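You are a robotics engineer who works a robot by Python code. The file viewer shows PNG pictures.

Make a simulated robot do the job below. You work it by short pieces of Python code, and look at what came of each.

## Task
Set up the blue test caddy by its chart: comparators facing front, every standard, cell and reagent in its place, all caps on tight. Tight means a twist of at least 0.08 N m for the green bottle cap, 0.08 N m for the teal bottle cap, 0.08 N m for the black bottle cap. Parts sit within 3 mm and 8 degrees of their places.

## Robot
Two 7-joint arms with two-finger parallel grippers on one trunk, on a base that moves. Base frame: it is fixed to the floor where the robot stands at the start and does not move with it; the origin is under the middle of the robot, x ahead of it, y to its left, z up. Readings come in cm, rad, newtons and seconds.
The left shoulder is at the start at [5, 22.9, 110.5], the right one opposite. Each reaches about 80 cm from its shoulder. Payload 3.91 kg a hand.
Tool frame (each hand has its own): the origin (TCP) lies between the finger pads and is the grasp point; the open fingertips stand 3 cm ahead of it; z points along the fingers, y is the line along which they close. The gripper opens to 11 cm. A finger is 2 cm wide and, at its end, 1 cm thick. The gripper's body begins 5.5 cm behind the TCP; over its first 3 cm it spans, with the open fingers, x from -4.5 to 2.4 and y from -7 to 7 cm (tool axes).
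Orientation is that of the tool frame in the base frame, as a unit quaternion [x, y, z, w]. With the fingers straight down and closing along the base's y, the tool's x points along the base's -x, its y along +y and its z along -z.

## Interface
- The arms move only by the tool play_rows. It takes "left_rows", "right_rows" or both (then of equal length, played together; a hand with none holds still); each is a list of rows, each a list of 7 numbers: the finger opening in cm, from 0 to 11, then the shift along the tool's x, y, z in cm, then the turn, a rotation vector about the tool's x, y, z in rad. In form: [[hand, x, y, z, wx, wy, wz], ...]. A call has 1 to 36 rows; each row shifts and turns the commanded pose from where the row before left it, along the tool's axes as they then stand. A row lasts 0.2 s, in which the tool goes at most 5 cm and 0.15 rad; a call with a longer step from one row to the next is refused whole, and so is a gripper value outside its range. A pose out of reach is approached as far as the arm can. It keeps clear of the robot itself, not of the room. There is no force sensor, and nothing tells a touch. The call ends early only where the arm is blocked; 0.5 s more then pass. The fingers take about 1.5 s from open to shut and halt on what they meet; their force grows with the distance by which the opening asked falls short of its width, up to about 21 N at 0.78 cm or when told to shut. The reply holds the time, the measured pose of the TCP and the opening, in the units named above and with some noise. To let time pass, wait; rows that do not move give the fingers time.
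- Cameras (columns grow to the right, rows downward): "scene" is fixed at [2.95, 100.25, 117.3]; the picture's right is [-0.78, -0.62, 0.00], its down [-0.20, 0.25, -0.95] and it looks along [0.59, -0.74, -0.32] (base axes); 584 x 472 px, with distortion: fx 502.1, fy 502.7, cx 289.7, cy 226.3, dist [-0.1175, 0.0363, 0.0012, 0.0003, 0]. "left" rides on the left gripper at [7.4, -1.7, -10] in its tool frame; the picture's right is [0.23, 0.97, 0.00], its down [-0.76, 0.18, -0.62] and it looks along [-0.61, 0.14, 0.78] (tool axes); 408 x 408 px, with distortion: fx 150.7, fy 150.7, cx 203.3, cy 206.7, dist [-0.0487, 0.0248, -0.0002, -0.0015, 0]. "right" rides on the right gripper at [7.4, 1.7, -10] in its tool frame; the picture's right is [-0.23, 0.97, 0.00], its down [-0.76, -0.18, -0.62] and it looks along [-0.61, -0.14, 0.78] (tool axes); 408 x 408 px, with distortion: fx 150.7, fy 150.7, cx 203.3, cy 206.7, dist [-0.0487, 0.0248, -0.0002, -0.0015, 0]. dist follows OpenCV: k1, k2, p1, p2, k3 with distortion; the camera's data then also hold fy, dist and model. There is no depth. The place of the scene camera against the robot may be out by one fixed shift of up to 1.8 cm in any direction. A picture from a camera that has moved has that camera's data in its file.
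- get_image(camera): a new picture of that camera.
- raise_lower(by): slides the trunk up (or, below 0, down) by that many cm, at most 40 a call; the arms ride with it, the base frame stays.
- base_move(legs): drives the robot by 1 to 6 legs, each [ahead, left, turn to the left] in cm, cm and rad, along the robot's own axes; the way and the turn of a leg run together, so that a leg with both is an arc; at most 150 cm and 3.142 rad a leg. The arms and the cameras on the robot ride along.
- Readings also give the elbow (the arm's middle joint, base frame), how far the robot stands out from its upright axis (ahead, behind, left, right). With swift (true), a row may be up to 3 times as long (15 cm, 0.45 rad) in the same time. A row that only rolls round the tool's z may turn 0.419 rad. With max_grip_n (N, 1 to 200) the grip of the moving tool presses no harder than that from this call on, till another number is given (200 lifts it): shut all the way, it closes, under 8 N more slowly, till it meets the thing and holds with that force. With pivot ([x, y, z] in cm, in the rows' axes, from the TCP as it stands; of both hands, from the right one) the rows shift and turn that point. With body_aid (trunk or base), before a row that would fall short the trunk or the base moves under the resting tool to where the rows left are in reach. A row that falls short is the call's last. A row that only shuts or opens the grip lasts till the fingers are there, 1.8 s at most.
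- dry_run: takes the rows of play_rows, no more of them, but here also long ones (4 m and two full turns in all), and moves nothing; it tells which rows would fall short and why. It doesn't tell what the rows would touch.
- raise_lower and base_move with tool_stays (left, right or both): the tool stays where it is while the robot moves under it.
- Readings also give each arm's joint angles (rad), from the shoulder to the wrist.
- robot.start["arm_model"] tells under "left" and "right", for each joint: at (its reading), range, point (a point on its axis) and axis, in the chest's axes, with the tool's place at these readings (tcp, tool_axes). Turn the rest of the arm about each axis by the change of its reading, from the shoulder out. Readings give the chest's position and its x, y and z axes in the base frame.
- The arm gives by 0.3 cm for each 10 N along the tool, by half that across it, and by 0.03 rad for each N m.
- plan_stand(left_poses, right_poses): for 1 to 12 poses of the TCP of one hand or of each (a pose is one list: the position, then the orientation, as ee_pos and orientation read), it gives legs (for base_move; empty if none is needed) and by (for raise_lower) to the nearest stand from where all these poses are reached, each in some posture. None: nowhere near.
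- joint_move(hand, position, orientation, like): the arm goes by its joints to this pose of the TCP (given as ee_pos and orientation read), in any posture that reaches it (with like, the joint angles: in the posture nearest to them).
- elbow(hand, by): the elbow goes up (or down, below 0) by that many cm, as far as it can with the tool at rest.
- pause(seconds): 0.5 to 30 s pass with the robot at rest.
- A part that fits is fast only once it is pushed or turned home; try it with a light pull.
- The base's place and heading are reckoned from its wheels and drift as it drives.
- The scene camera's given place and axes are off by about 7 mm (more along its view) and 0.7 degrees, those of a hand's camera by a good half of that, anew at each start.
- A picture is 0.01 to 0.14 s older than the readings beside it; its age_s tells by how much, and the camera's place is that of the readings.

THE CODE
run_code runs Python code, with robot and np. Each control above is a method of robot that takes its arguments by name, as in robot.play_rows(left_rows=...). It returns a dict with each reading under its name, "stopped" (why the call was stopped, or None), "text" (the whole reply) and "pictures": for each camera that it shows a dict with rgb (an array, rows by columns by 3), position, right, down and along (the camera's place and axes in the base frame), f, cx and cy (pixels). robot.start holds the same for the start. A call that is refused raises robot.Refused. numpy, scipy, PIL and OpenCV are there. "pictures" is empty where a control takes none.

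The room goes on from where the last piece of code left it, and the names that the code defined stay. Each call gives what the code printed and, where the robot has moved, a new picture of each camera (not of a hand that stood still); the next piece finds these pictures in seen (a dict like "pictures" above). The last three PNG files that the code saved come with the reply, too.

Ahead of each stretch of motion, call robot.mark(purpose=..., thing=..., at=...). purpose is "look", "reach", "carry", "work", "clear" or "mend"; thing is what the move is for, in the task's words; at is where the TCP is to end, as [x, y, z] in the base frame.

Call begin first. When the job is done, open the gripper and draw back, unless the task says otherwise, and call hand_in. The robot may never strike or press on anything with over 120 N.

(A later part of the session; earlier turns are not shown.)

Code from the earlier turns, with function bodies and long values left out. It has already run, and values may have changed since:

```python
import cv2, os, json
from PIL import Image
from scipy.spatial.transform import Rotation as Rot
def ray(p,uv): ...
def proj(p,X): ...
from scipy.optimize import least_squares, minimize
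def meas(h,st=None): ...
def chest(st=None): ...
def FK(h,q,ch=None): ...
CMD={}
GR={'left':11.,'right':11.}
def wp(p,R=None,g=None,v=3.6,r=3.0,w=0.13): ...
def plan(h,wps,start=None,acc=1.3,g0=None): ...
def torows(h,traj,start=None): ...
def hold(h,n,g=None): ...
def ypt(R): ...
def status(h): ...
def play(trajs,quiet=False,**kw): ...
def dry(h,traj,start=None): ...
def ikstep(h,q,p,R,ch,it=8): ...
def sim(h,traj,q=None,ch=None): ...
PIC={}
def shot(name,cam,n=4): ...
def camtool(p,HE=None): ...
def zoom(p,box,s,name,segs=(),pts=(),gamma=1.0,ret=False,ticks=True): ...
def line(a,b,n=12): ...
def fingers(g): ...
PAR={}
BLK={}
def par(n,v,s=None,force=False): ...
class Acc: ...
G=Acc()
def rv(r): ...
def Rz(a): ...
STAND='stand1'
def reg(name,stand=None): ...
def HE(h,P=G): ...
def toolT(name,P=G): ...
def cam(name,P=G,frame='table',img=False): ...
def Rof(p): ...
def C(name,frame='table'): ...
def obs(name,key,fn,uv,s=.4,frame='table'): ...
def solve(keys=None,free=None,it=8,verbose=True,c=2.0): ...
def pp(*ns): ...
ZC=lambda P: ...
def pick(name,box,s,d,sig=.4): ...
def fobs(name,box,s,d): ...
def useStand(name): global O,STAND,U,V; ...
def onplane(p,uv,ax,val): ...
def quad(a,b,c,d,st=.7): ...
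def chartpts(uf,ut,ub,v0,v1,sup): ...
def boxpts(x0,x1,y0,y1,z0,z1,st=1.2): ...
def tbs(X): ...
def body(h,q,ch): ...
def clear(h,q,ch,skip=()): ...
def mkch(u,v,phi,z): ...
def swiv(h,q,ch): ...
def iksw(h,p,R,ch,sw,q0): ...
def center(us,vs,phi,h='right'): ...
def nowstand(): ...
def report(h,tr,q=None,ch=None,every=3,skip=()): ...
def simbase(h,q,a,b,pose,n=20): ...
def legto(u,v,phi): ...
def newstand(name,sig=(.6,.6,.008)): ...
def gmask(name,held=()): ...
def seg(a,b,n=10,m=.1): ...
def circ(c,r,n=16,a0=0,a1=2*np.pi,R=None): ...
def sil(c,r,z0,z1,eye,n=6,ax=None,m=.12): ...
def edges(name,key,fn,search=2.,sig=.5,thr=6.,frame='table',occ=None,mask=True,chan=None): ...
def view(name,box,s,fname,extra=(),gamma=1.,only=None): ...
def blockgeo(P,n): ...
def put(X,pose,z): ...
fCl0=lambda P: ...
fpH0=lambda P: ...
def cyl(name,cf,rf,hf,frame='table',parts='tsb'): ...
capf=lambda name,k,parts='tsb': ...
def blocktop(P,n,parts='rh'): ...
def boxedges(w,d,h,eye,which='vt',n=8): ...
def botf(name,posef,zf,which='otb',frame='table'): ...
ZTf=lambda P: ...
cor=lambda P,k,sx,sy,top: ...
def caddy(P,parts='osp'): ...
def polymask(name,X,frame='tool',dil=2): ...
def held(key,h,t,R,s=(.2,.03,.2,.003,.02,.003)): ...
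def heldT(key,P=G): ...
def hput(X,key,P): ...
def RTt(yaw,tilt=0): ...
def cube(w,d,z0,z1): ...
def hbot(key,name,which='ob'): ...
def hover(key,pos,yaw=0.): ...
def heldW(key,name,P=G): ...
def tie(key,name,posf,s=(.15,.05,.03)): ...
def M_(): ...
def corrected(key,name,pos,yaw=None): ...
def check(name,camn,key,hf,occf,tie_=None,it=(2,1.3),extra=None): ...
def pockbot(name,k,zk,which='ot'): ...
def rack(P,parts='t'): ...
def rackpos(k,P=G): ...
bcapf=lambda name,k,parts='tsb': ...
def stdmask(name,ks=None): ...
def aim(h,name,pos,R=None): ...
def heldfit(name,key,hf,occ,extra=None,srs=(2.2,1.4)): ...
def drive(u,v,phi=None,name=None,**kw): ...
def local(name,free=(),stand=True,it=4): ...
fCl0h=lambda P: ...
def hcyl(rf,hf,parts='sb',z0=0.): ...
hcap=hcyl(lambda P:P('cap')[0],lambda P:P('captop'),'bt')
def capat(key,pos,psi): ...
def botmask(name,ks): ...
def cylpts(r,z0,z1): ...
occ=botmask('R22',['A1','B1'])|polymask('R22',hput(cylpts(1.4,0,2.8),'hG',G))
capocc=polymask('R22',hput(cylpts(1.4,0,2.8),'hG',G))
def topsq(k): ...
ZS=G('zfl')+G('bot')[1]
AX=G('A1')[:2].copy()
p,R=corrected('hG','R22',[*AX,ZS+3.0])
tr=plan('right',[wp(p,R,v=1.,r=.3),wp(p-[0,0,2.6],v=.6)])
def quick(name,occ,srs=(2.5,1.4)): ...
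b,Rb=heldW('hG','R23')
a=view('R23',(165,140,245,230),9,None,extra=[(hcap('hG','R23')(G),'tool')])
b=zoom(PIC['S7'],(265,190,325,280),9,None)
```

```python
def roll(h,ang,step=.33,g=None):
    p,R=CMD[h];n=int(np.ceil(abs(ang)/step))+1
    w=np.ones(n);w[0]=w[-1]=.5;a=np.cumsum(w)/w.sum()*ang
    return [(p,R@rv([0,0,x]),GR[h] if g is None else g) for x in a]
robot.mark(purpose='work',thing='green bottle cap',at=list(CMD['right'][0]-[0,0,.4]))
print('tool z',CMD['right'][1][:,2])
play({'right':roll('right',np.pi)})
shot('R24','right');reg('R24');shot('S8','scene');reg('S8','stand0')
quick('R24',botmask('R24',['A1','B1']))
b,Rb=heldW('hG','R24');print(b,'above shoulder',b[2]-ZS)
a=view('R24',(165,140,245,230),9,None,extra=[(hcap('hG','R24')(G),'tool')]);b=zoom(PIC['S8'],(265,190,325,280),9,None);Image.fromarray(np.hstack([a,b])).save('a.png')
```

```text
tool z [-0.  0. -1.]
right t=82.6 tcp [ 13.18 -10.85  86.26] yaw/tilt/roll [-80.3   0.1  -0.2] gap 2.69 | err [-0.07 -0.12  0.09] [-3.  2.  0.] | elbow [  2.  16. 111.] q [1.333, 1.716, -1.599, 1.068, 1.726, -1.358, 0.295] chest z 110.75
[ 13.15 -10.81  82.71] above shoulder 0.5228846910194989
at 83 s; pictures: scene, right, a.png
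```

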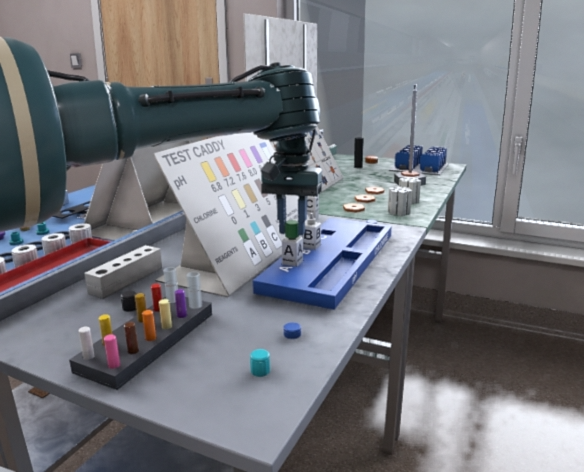

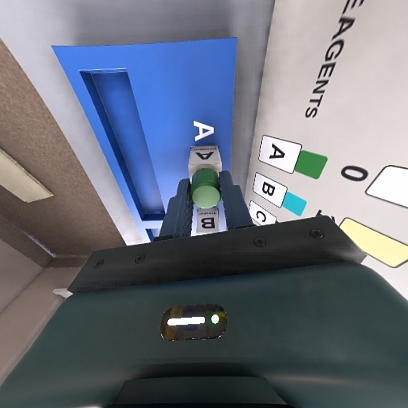

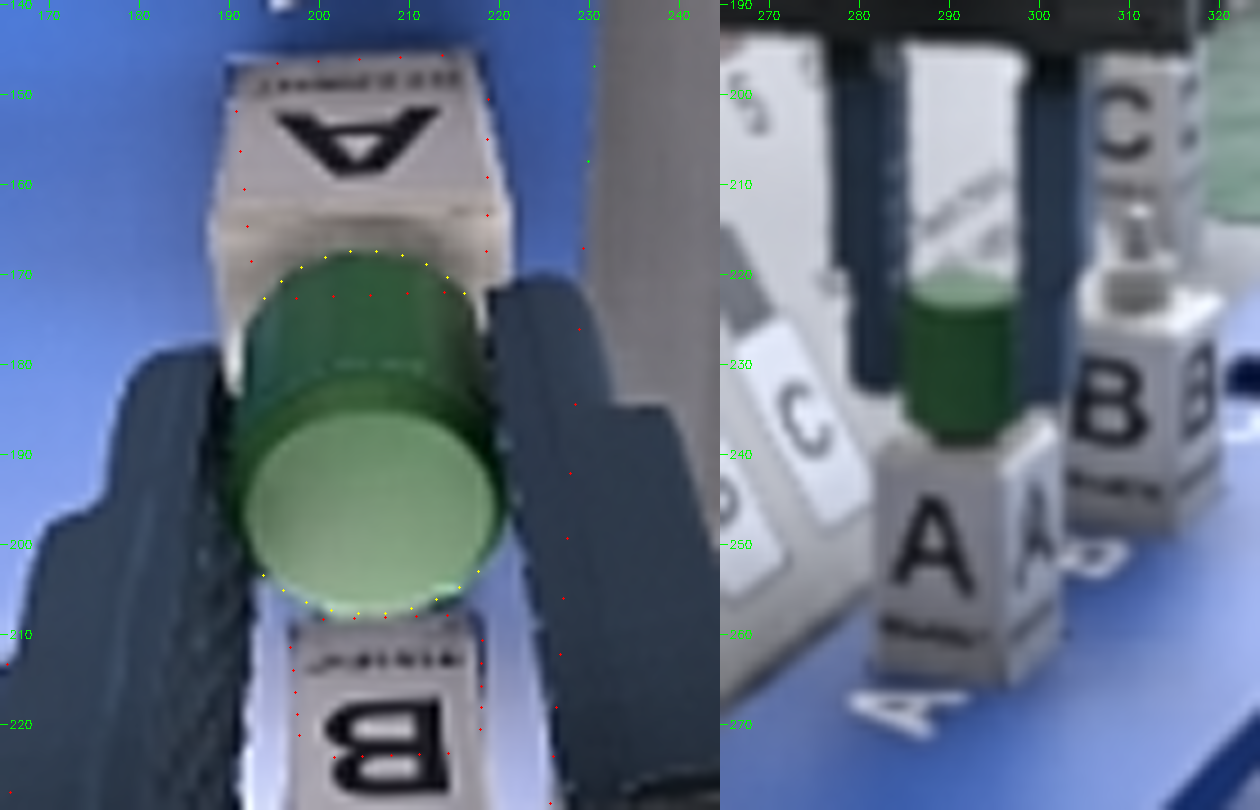

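```python
def screw(h,ang,dz,step=.33):
    p,R=CMD[h];p2=p-[0,0,dz];R1_=R@rv([0,0,.14]);n=int(np.ceil((ang-.14)/step));w=np.ones(n);w[-1]=.5;a=.14+np.cumsum(w)/w.sum()*(ang-.14)
    return [(p2,R1_,GR[h])]+[(p2,R@rv([0,0,x]),GR[h]) for x in a]
def capstrip(name,key):
    "the held cap's side, unrolled (tool axes), to follow its flutes"
    t,R=heldT(key);c=cam(name,G,'tool');e=R.T@(c['position']-t);a0=np.arctan2(e[1],e[0])
    a=a0+np.radians(np.arange(-65,65.1,.5));z=np.linspace(2.7,0.05,54);A,Z=np.meshgrid(a,z)
    X=np.stack([1.35*np.cos(A),1.35*np.sin(A),Z],-1).reshape(-1,3);q=proj(c,hput(X,key,G)).reshape(A.shape+(2,)).astype(np.float32)
    return cv2.remap(PIC[name]['f32'],q[...,0],q[...,1],cv2.INTER_CUBIC)
def strips(names,key,fname):
    o=[]
    for n in names:
        s=capstrip(n,key).sum(2);s=np.log(s+10);s=s-cv2.GaussianBlur(s,(0,0),sigmaX=14,sigmaY=.5)
        s=cv2.resize(np.clip(128+s*900,0,255).astype(np.uint8),None,fx=4,fy=3,interpolation=cv2.INTER_CUBIC);cv2.putText(s,n,(5,18),0,.6,255,2);o.append(s)
    Image.fromarray(np.vstack(o)).save(fname)
play({'right':screw('right',2.6,.15)})
shot('R25','right',8);reg('R25');shot('S9','scene');reg('S9','stand0')
quick('R25',botmask('R25',['A1','B1']))
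b,Rb=heldW('hG','R25');print(b,'above shoulder',b[2]-ZS)
a=view('R25',(165,140,245,230),9,None,extra=[(hcap('hG','R25')(G),'tool')]);b=zoom(PIC['S9'],(265,190,325,280),9,None);Image.fromarray(np.hstack([a,b])).save('a.png')
strips(['R20','R21','R22','R23','R24','R25'],'hG','b.png')
```

```text
right t=84.7 tcp [ 13.1  -10.7   86.19] yaw/tilt/roll [131.   -0.2   0.1] gap 2.66 | err [-0.15  0.03  0.17] [-3. -2.  4.] | elbow [  2.  16. 111.] q [1.25, 1.719, -1.538, 1.072, 1.752, -1.342, 2.887] chest z 110.63
[ 13.15 -10.81  82.56] above shoulder 0.37183153088186316
at 85 s; pictures: scene, right, a.png, b.png
```

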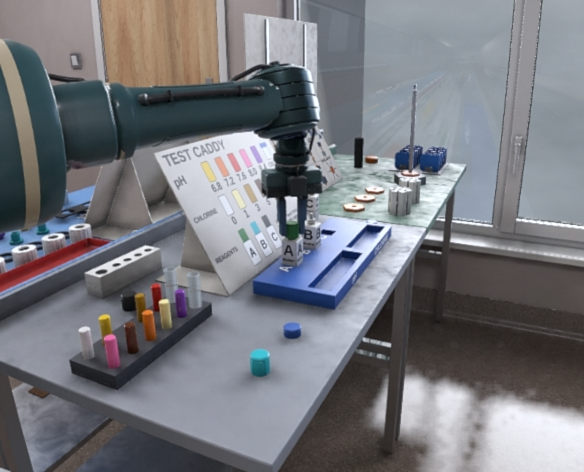

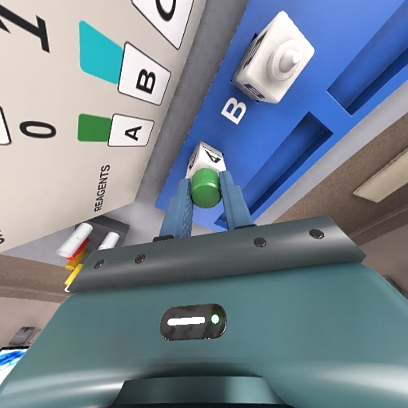

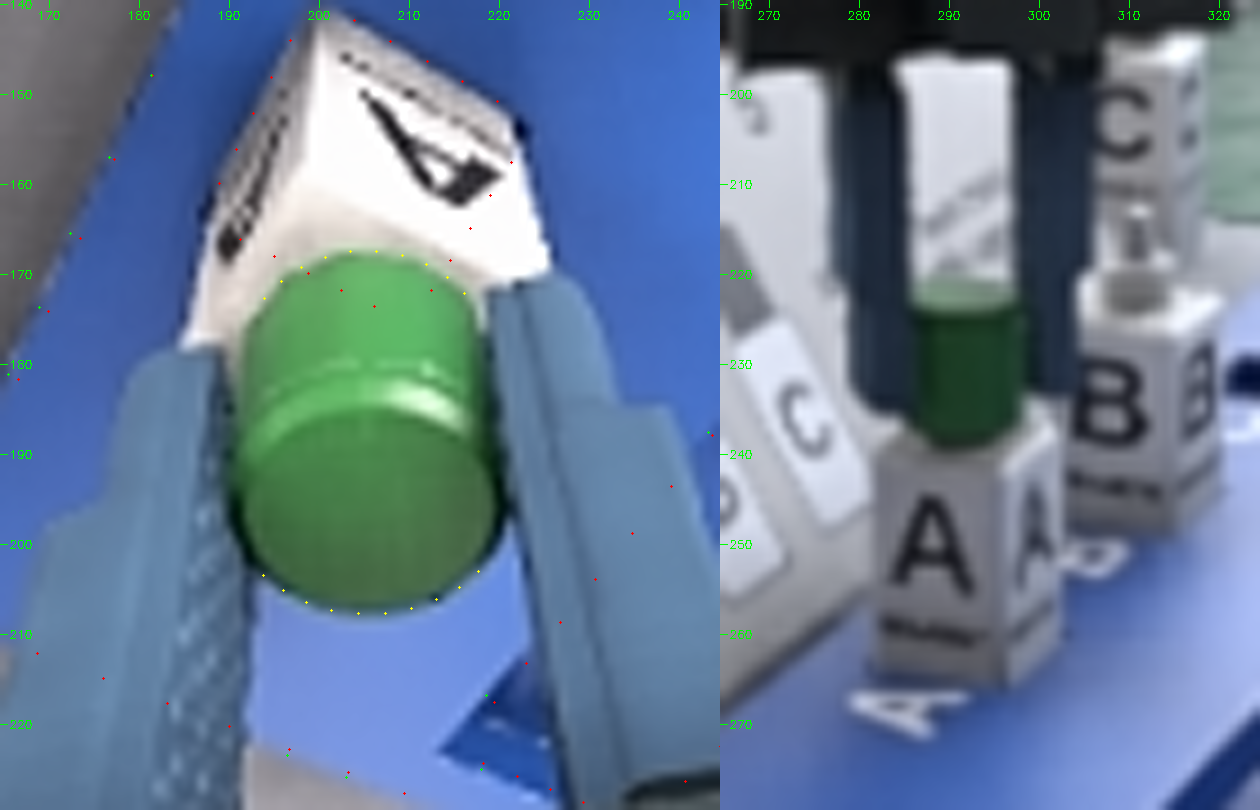

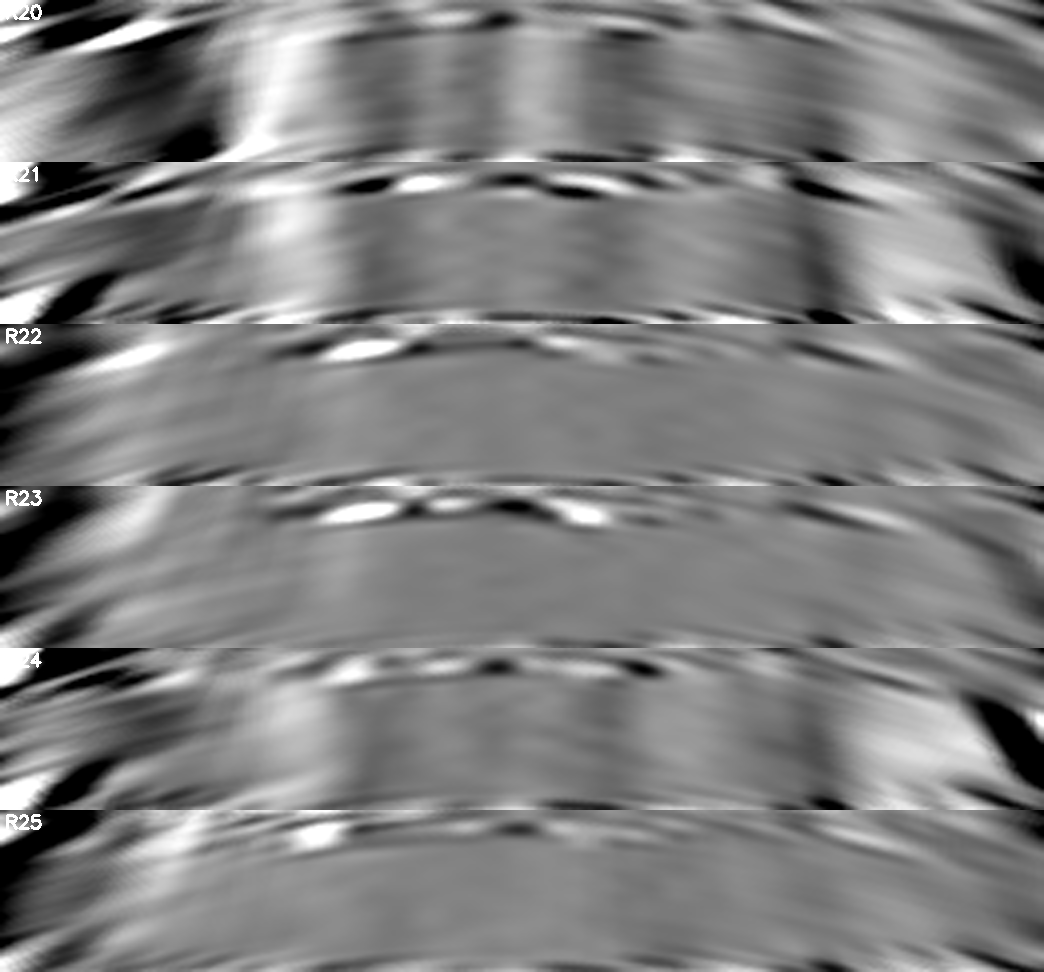

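```python
p,R=CMD['right']
play({'right':[(p+[0,0,.15],R,4.2)]+[(p+[0,0,.15],R,4.2)]*2})
shot('R26','right',8);reg('R26')
def relpose(a,b,occ=None):
    "turn of the hand between two near pictures, from the flow of tracked corners (mrad, table axes)"
    A=cv2.cvtColor(PIC[a]['rgb'],cv2.COLOR_RGB2GRAY);B=cv2.cvtColor(PIC[b]['rgb'],cv2.COLOR_RGB2GRAY)
    m=cv2.dilate(gmask(a)|gmask(b)|(0 if occ is None else occ),np.ones((15,15),np.uint8))
    q=cv2.goodFeaturesToTrack(A,300,.01,6,mask=(1-m).astype(np.uint8),blockSize=5)
    q2,st_,_=cv2.calcOpticalFlowPyrLK(A,B,q,None,winSize=(13,13),maxLevel=2,criteria=(3,50,1e-3))
    ok=st_.ravel()==1;q=q[ok,0];q2=q2[ok,0];c=cam(a);d=ray(c,q);o=c['position']
    # depth: table plane, chart plane, else floor
    t=(75.5-o[2])/d[:,2];X=o+d*t[:,None];n=np.array([26.4,0,-15.2]);tc=((np.array([20.2,0,74])-o)@n)/(d@n);Xc=o+d*tc[:,None]
    onc=(tc>0)&(Xc[:,2]>74)&(Xc[:,2]<100.4)&(Xc[:,1]<3)&(Xc[:,1]>-39.5);t=np.where((t<0)|(X[:,0]<-6.5)|(X[:,1]>36.5),150,t);t=np.where(onc,tc,t);X=o+d*t[:,None]
    def f(x):
        c2=dict(c);c2['position']=o+x[:3];c2['R']=rv(x[3:])@c['R'];return (proj(c2,X)-q2).ravel()
    r=least_squares(f,np.zeros(6),loss='cauchy',f_scale=.15,x_scale=[1,1,1,.03,.03,.03])
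    print('points',len(q),'shift',r.x[:3],'turn mrad',1000*r.x[3:],'median res',np.median(np.abs(r.fun)).round(2));return r.x
x=relpose('R25','R26',botmask('R25',['A1','B1']))
print('twist about',round(-x[5]/.03,3),'N m')
for n in ('R23','R24','R25','R26'):
    st=PIC[n]['st'];Rc=PIC[n]['cmd']['right'][1]
    print(n,st['right_joint angles'],[round(1000*Rot.from_matrix(Rx@Rc.T).as_rotvec()[2],1) for Rx in (meas('right',st)[1],FK('right',st['right_joint angles'],chest(st))[1])])
```

```text
right t=85.3 tcp [ 13.1  -10.7   86.08] yaw/tilt/roll [130.9  -0.2   0.1] gap 4.18 | err [-0.16  0.03 -0.1 ] [-3. -2.  3.] | elbow [  2.  16. 111.] q [1.25, 1.721, -1.539, 1.075, 1.752, -1.34, 2.89] chest z 110.62
points 86 shift [-0.23 -0.09 -0.09] turn mrad [ -1.18  -0.83 -29.91] median res 0.11
twist about 0.997 N m
R23 [1.347, 1.717, -1.599, 1.068, 1.721, -1.37, -2.847] [np.float64(-0.8), np.float64(0.3)]
R24 [1.333, 1.716, -1.599, 1.068, 1.726, -1.358, 0.295] [np.float64(0.3), np.float64(-0.2)]
R25 [1.25, 1.719, -1.538, 1.072, 1.752, -1.342, 2.887] [np.float64(2.4), np.float64(5.6)]
R26 [1.25, 1.721, -1.539, 1.075, 1.752, -1.34, 2.89] [np.float64(2.4), np.float64(3.6)]
at 85 s; pictures: scene, right
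```

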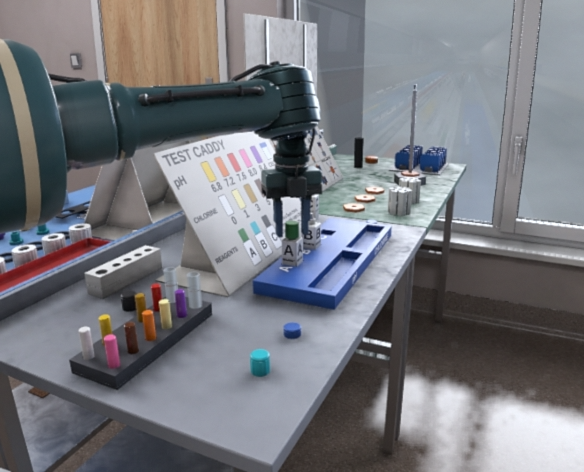

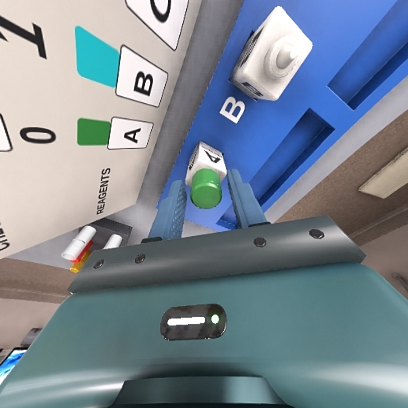

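```python
print({n:round(p['age_s'],2) for n,p in PIC.items()})
for i in range(3):
    r=robot.get_image(camera='right');print(r['taken'],r['pictures']['right']['age_s'])
for n in ('R22','R23','R24','R25','R26'):
    PAR['n_'+n]['s'][5]=.03
    for sr in (5,2.5,1.4):
        edges(n,'cad',caddy,sr,occ=botmask(n,['A1','B1']));solve([n+':cad'],free=['n_'+n],it=5,verbose=False)
    print(n,np.round(G('n_'+n)[:3],3),np.round(1000*G('n_'+n)[3:],1),np.sqrt(np.mean(BLK[n+':cad'](G)**2)).round(2))
a=zoom(PIC['R25'],(165,120,245,230),8,None);b=zoom(PIC['R26'],(165,120,245,230),8,None);Image.fromarray(np.hstack([a,b])).save('a.png')
```

```text
{'R2': 0.13, 'S2': 0.12, 'R0': 0.1, 'L0': 0.12, 'R1': 0.13, 'S0': 0.13, 'S1': 0.12, 'L1': 0.11, 'R3': 0.12, 'R4': 0.13, 'R5': 0.1, 'R6': 0.11, 'R7': 0.13, 'R8': 0.13, 'S3': 0.12, 'R9': 0.11, 'S4': 0.13, 'R10': 0.12, 'R11': 0.13, 'R12': 0.1, 'R13': 0.1, 'R14': 0.13, 'R15': 0.13, 'R16': 0.11, 'R17': 0.12, 'S5': 0.11, 'R18': 0.12, 'R19': 0.1, 'R20': 0.12, 'R21': 0.12, 'R22': 0.12, 'S6': 0.11, 'R23': 0.1, 'S7': 0.12, 'R24': 0.1, 'S8': 0.13, 'R25': 0.13, 'S9': 0.12, 'R26': 0.11}
 0.11
 0.11
 0.11
R22 [-0.   -0.08 -0.04] [-0.3 -0.2 -3.2] 0.36
R23 [-0.05 -0.06  0.05] [-0.4  0.3 -5.2] 0.29
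R24 [-0.    0.01 -0.04] [ 0.5 -0.2  5.2] 0.39
R25 [-0.04 -0.13 -0.05] [-0.6 -0.1 26.7] 0.45
R26 [-0.05 -0.13 -0.06] [-0.7 -0.1 -2.1] 0.39
at 85 s; pictures: a.png
```

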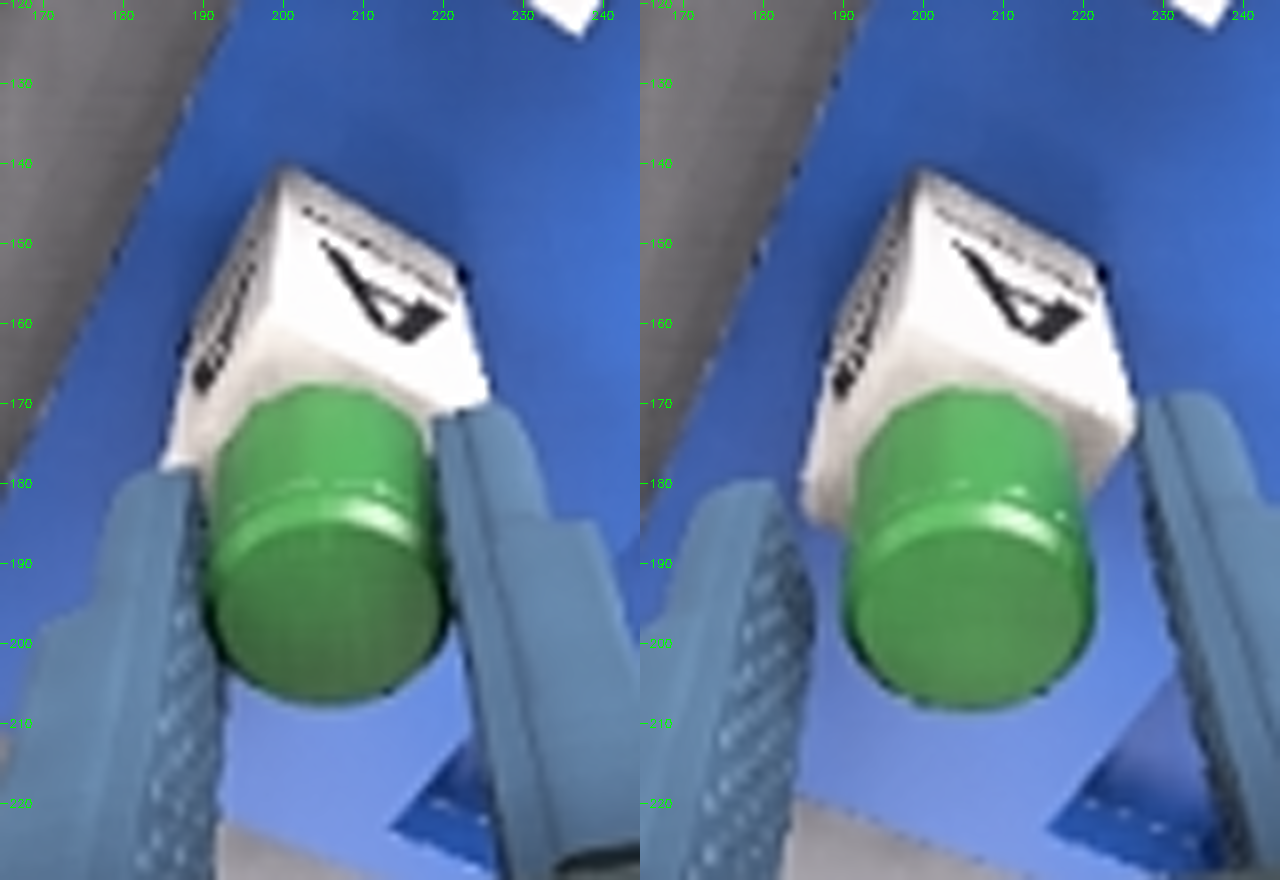

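```python
tr=roll('right',-np.radians(179),step=.41)
p,R,_=tr[-1];tr+=[(p,R,4.2),(p,R,0.),(p,R,0.)]
play({'right':tr})
shot('R27','right',10);reg('R27')
tr=screw('right',np.radians(45),.12,step=.25);tr+=[tr[-1]]*2
play({'right':tr})
shot('R28','right',10);reg('R28')
for n in ('R27','R28'):
    PAR['n_'+n]['s'][5]=.01;quick(n,botmask(n,['A1','B1']));print(n,np.round(G('n_'+n)[:3],3),np.round(1000*G('n_'+n)[3:],1),heldW('hG',n)[0]-[0,0,ZS])
a=view('R27',(165,140,245,230),8,None,extra=[(hcap('hG','R27')(G),'tool')],gamma=.7);b=view('R28',(165,140,245,230),8,None,extra=[(hcap('hG','R28')(G),'tool')],gamma=.7);Image.fromarray(np.hstack([a,b])).save('a.png')
strips(['R21','R24','R27','R28'],'hG','b.png')
```

```text
right t=89.1 tcp [ 13.21 -10.74  86.07] yaw/tilt/roll [-50.1   0.2   0.2] gap 2.71 | err [-0.05 -0.   -0.11] [ 1. -5.  1.] | elbow [  2.  17. 111.] q [1.326, 1.717, -1.602, 1.068, 1.742, -1.347, -0.234] chest z 110.81
right t=90.4 tcp [ 13.27 -10.84  86.  ] yaw/tilt/roll [-95.2  -0.1  -0. ] gap 2.71 | err [ 0.01 -0.11 -0.05] [ 2.  1. -0.] | elbow [  2.  16. 111.] q [1.307, 1.714, -1.581, 1.065, 1.74, -1.354, 0.552] chest z 110.54
R27 [-0.09 -0.06  0.02] [ 0.1  0.3 -3.5] [ 13.1  -10.76   0.39]
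R28 [-0.06  0.01  0.02] [ 0.1  0.4 -1.8] [ 13.2  -10.77   0.33]
at 90 s; pictures: scene, right, a.png, b.png
```

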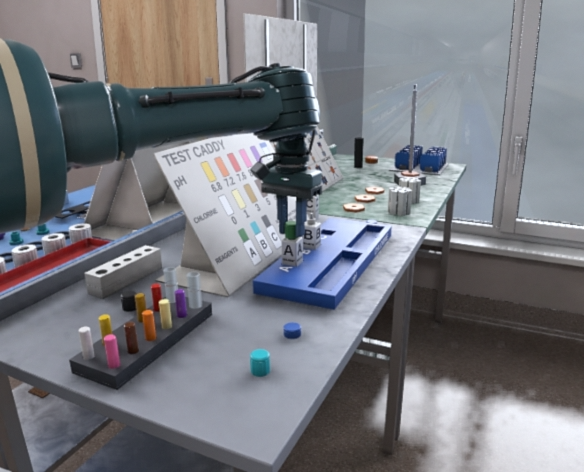

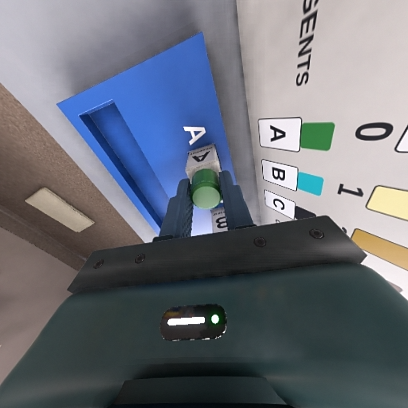

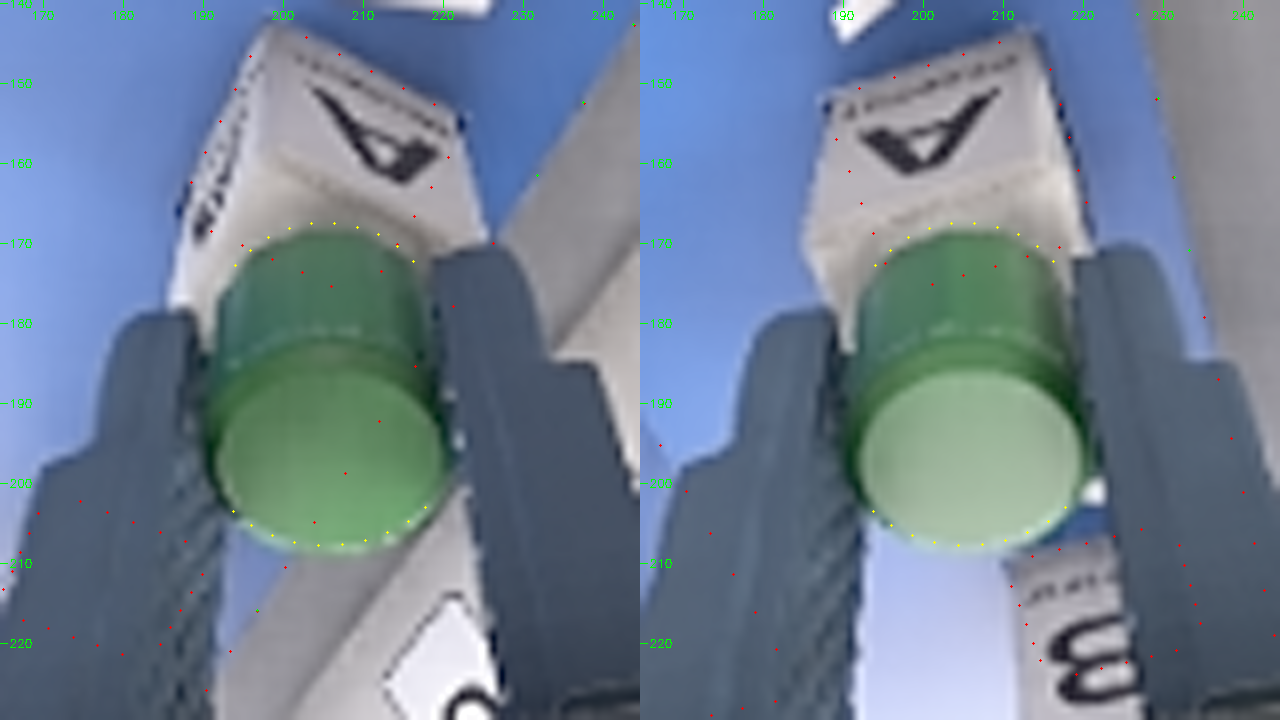

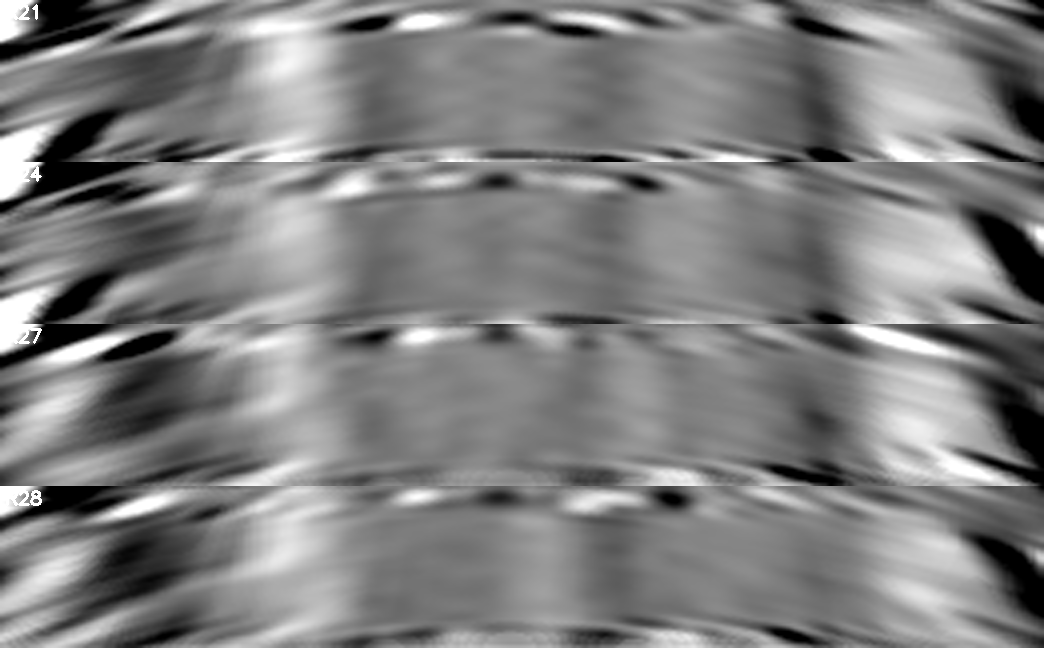

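```python
tr=screw('right',2.3,.2,step=.28);tr+=[tr[-1]]*2
play({'right':tr})
shot('R29','right',10);reg('R29');shot('S10','scene',8);reg('S10','stand0')
for n in ('R29',):
    PAR['n_'+n]['s'][5]=.01;quick(n,botmask(n,['A1','B1']));print(n,np.round(G('n_'+n)[:3],3),np.round(1000*G('n_'+n)[3:],1),heldW('hG',n)[0]-[0,0,ZS])
def yawerr(n,h='right'):
    st=PIC[n]['st'];Rc=PIC[n]['cmd'][h][1];return [round(float(1000*Rot.from_matrix(Rx@Rc.T).as_rotvec()[2]),1) for Rx in (meas(h,st)[1],FK(h,st[h+'_joint angles'],chest(st))[1])]
for n in ('R27','R28','R29'): print(n,yawerr(n))
Image.fromarray(np.hstack([zoom(PIC[n],(276,212,308,272),11,None) for n in ('S7','S8','S9','S10')])).save('a.png')
a=view('R25',(165,130,245,230),8,None,extra=[(hcap('hG','R25')(G),'tool')]);b=view('R29',(165,130,245,230),8,None,extra=[(hcap('hG','R29')(G),'tool')]);Image.fromarray(np.hstack([a,b])).save('b.png')
```

```text
right t=92.7 tcp [ 13.21 -10.77  85.87] yaw/tilt/roll [133.2  -0.2   0.1] gap 2.71 | err [-0.04 -0.04  0.01] [-4. -2.  4.] | elbow [  2.  16. 111.] q [1.34, 1.719, -1.614, 1.075, 1.731, -1.344, 2.854] chest z 110.59
R29 [-0.11 -0.11  0.05] [-0.3  0.6 -4.6] [ 13.14 -10.93   0.21]
R27 [2.8, 0.2]
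R28 [-1.4, 0.8]
R29 [3.5, 4.5]
at 93 s; pictures: scene, right, a.png, b.png
```

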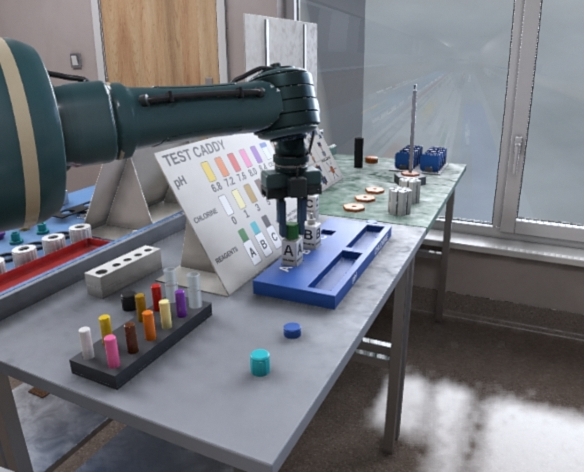

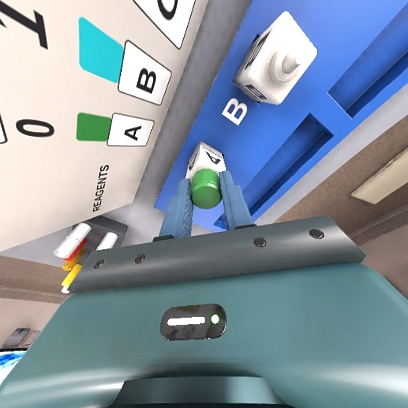

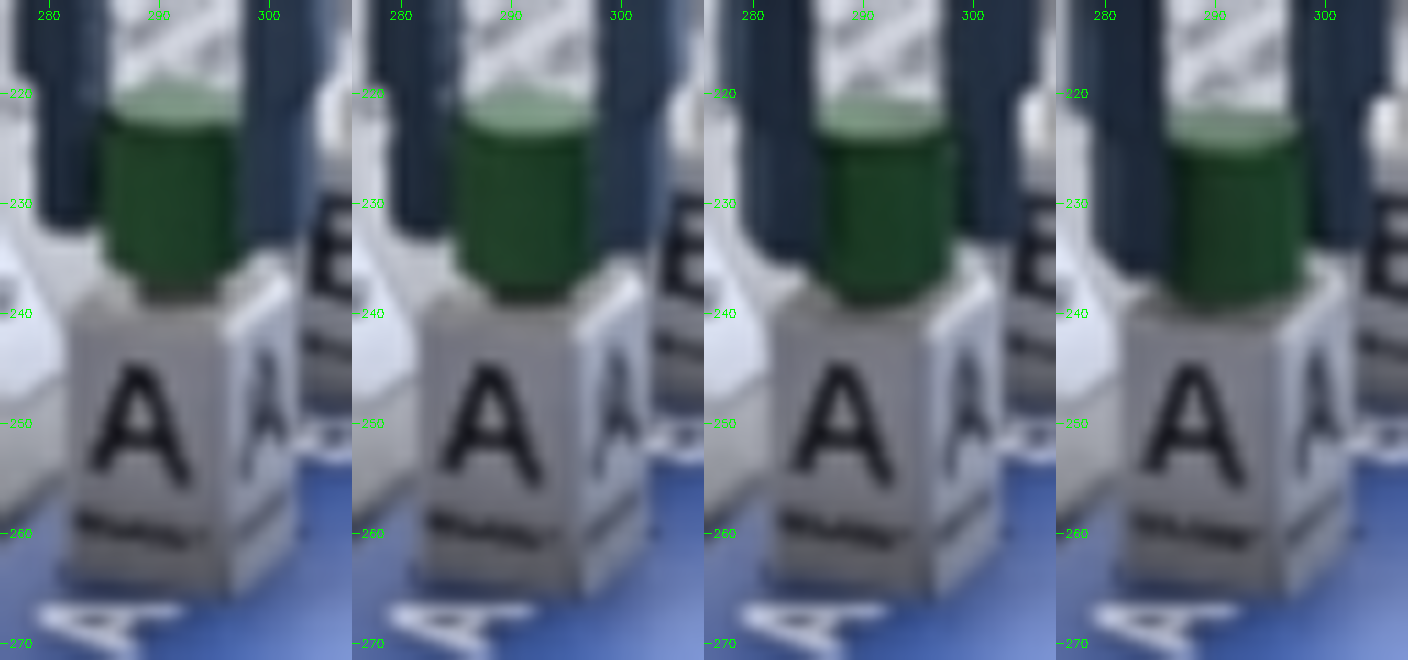

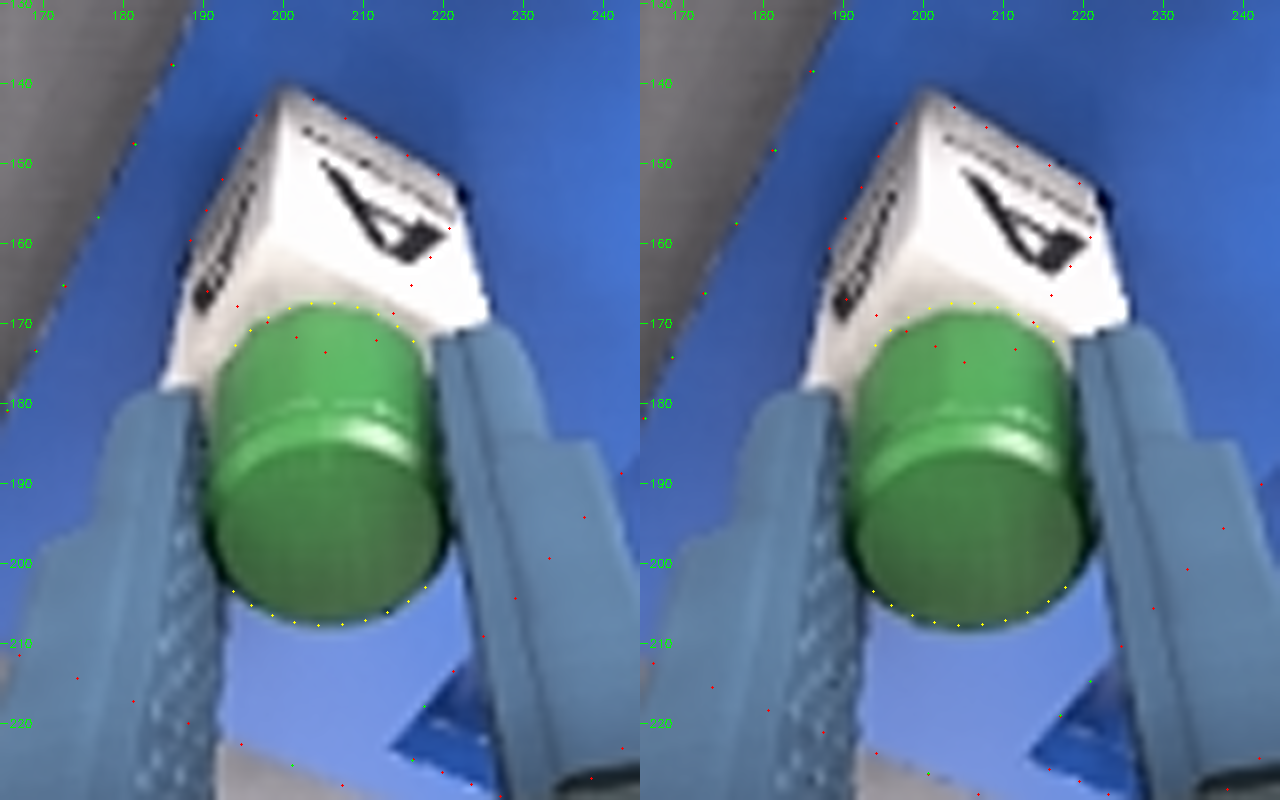

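```python
p,R=CMD['right']
CMD['right']=(p,R)
tr=[(p+[0,0,.05],R,4.2)]
play({'right':tr+tr},quiet=True)
shot('R30','right',8);reg('R30');x=relpose('R29','R30',botmask('R29',['A1','B1']));print('twist',round(-x[5]/.03,3))
tr=roll('right',-4.4,step=.41);p,R,_=tr[-1];p=p+M_()@[0.0,-.05,0];tr+=[(p,R,4.2),(p,R,0.)]
play({'right':tr})
tr=screw('right',2.2,.3,step=.33);tr+=[tr[-1]]*2
play({'right':tr})
shot('R31','right',8);reg('R31');shot('S11','scene',8);reg('S11','stand0')
for n in ('R31',):
    PAR['n_'+n]['s'][5]=.01;quick(n,botmask(n,['A1','B1']));print(n,np.round(G('n_'+n)[:3],3),np.round(1000*G('n_'+n)[3:],1),heldW('hG',n)[0]-[0,0,ZS],yawerr(n))
Image.fromarray(np.hstack([zoom(PIC[n],(276,212,308,272),11,None) for n in ('S7','S10','S11')])).save('a.png')
view('R31',(165,130,245,230),8,'b.png',extra=[(hcap('hG','R31')(G),'tool'),(topsq('A1')(G),'table')])
```

```text
points 81 shift [ 0.03 -0.08 -0.2 ] turn mrad [ 7.99  4.22 -0.92] median res 0.06
twist 0.031
right t=97.7 tcp [ 13.16 -10.83  85.78] yaw/tilt/roll [25.5  0.2  0.2] gap 2.75 | err [-0.1  -0.05 -0.12] [ 4. -2.  7.] | elbow [  2.  16. 111.] q [1.337, 1.71, -1.62, 1.056, 1.745, -1.346, -1.562] chest z 110.75
right t=99.7 tcp [ 13.19 -10.76  85.69] yaw/tilt/roll [-100.8    0.3    0. ] gap 2.75 | err [-0.06  0.02  0.09] [-5. -1.  3.] | elbow [  2.  16. 111.] q [1.243, 1.714, -1.545, 1.066, 1.758, -1.33, 0.649] chest z 110.54
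R31 [-0.06 -0.1  -0.  ] [-0.5  0.3 -0.5] [ 13.14 -10.82  -0.01] [3.7, 2.3]
at 100 s; pictures: scene, right, a.png, b.png
```

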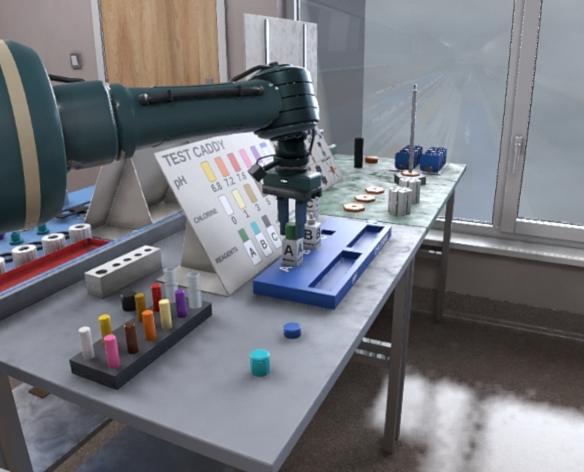

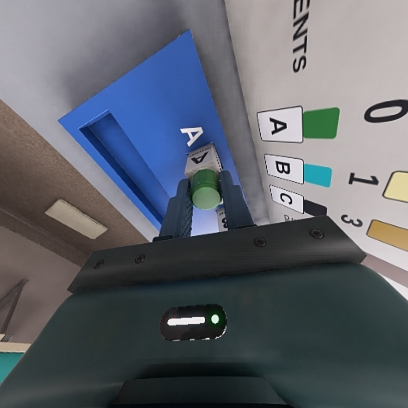

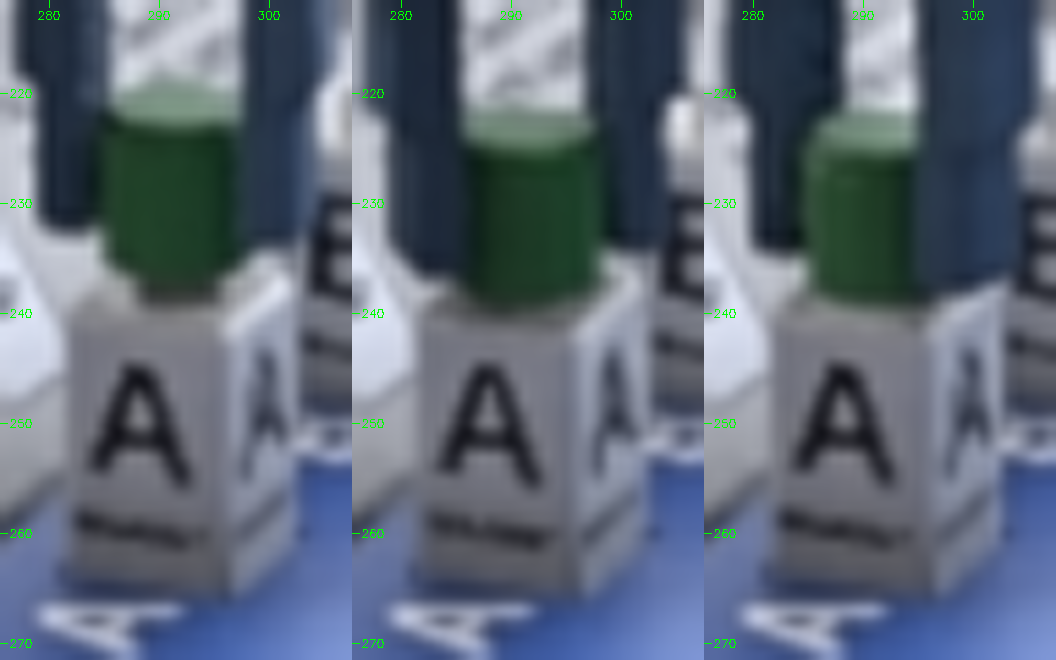

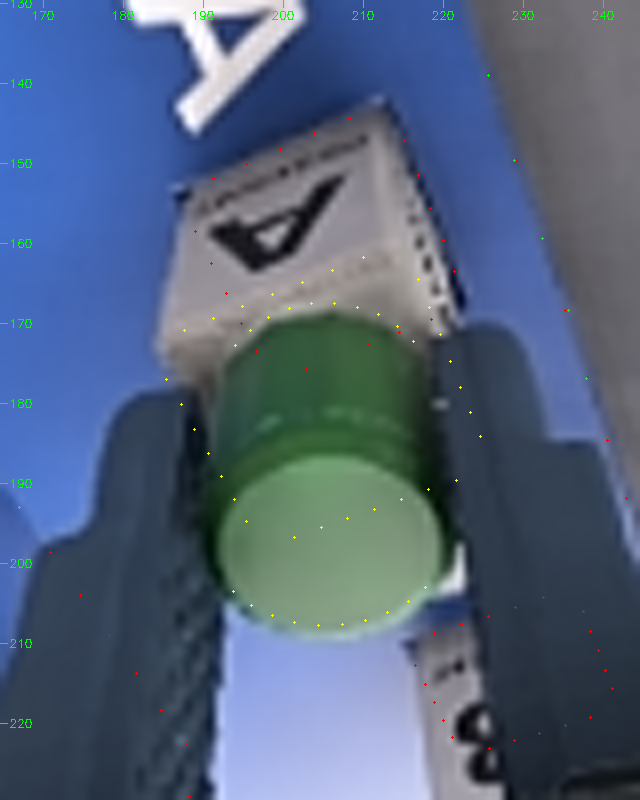

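```python
def botyaw(name,k):
    "yaw of a seated bottle from its letter face, in a hand picture"
    par('tmpb',G(k),[.15,.15,.2],force=True)
    occ=polymask(name,put(cylpts(1.4,6.9,9.9),G(k),G('zfl')),'table',1)
    f0=botf(name,lambda P:P('tmpb'),lambda P:P('zfl'),'ot');kp=f0(G)[:,0,2]>ZC(G)+.3
    for sr in (2,1.2):
        edges(name,'tmpb',lambda P:f0(P)[kp],sr,occ=occ,thr=4);solve([name+':tmpb'],free=['tmpb'],verbose=False)
    BLK.pop(name+':tmpb');return np.round([*G('tmpb')[:2],np.degrees(G('tmpb')[2]),np.degrees(PAR['tmpb']['sd'][2])],2)
def sceneshift(a,b,box):
    x0,y0,x1,y1=box;A=PIC[a]['f32'][y0:y1,x0:x1].mean(2);B=PIC[b]['f32'][y0:y1,x0:x1].mean(2)
    Wm=np.eye(2,3,dtype=np.float32);_,Wm=cv2.findTransformECC(A,B,Wm,cv2.MOTION_TRANSLATION,(3,100,1e-6),None,1);return Wm[:,2]
tr=screw('right',.9,.0,step=.25);tr+=[tr[-1]]*2
play({'right':tr})
shot('R32','right',8);reg('R32');shot('S12','scene',8);reg('S12','stand0')
for n in ('R32',):
    PAR['n_'+n]['s'][5]=.01;quick(n,botmask(n,['A1','B1']));print(n,np.round(G('n_'+n)[:3],3),np.round(1000*G('n_'+n)[3:],1),heldW('hG',n)[0]-[0,0,ZS],yawerr(n))
for n in ('R24','R27','R28','R29','R31','R32'): print(n,botyaw(n,'A1'),PIC[n]['st']['right_finger_gap'])
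for n in ('S8','S9','S10','S11','S12'): print(n,sceneshift('S7',n,(283,243,295,259)),sceneshift('S7',n,(293,242,303,259)))
Image.fromarray(np.hstack([zoom(PIC[n],(276,212,308,272),11,None) for n in ('S10','S11','S12')])).save('a.png')
view('R32',(165,130,245,230),8,'b.png',extra=[(hcap('hG','R32')(G),'tool'),(topsq('A1')(G),'table')])
```

```text
right t=101.2 tcp [ 13.19 -10.76  85.66] yaw/tilt/roll [-152.3    0.1    0.1] gap 2.75 | err [-0.06  0.02  0.06] [-3. -0.  3.] | elbow [  2.  16. 111.] q [1.19, 1.714, -1.506, 1.065, 1.772, -1.323, 1.546] chest z 110.54
R32 [-0.08 -0.14 -0.02] [-0.4  0.2 -3.6] [ 13.15 -10.88  -0.06] [3.2, 2.9]
R24 [ 13.21 -10.93   3.52   1.78] 2.69
R27 [ 13.05 -10.86   4.72   1.04] 2.71
R28 [ 13.25 -10.93   3.26   1.49] 2.71
R29 [ 13.17 -10.81   5.78   1.11] 2.71
R31 [ 13.2  -10.93  -0.02   1.4 ] 2.75
R32 [ 13.   -10.89   1.22   1.25] 2.75
S8 [-0.04 -0.  ] [-0.08  0.04]
S9 [-0.16 -0.07] [-0.22 -0.  ]
S10 [-0.26 -0.02] [-0.28  0.03]
S11 [ 0.02 -0.11] [ 0.06 -0.1 ]
S12 [-0.02 -0.12] [ 0.05 -0.02]
at 101 s; pictures: scene, right, a.png, b.png
```

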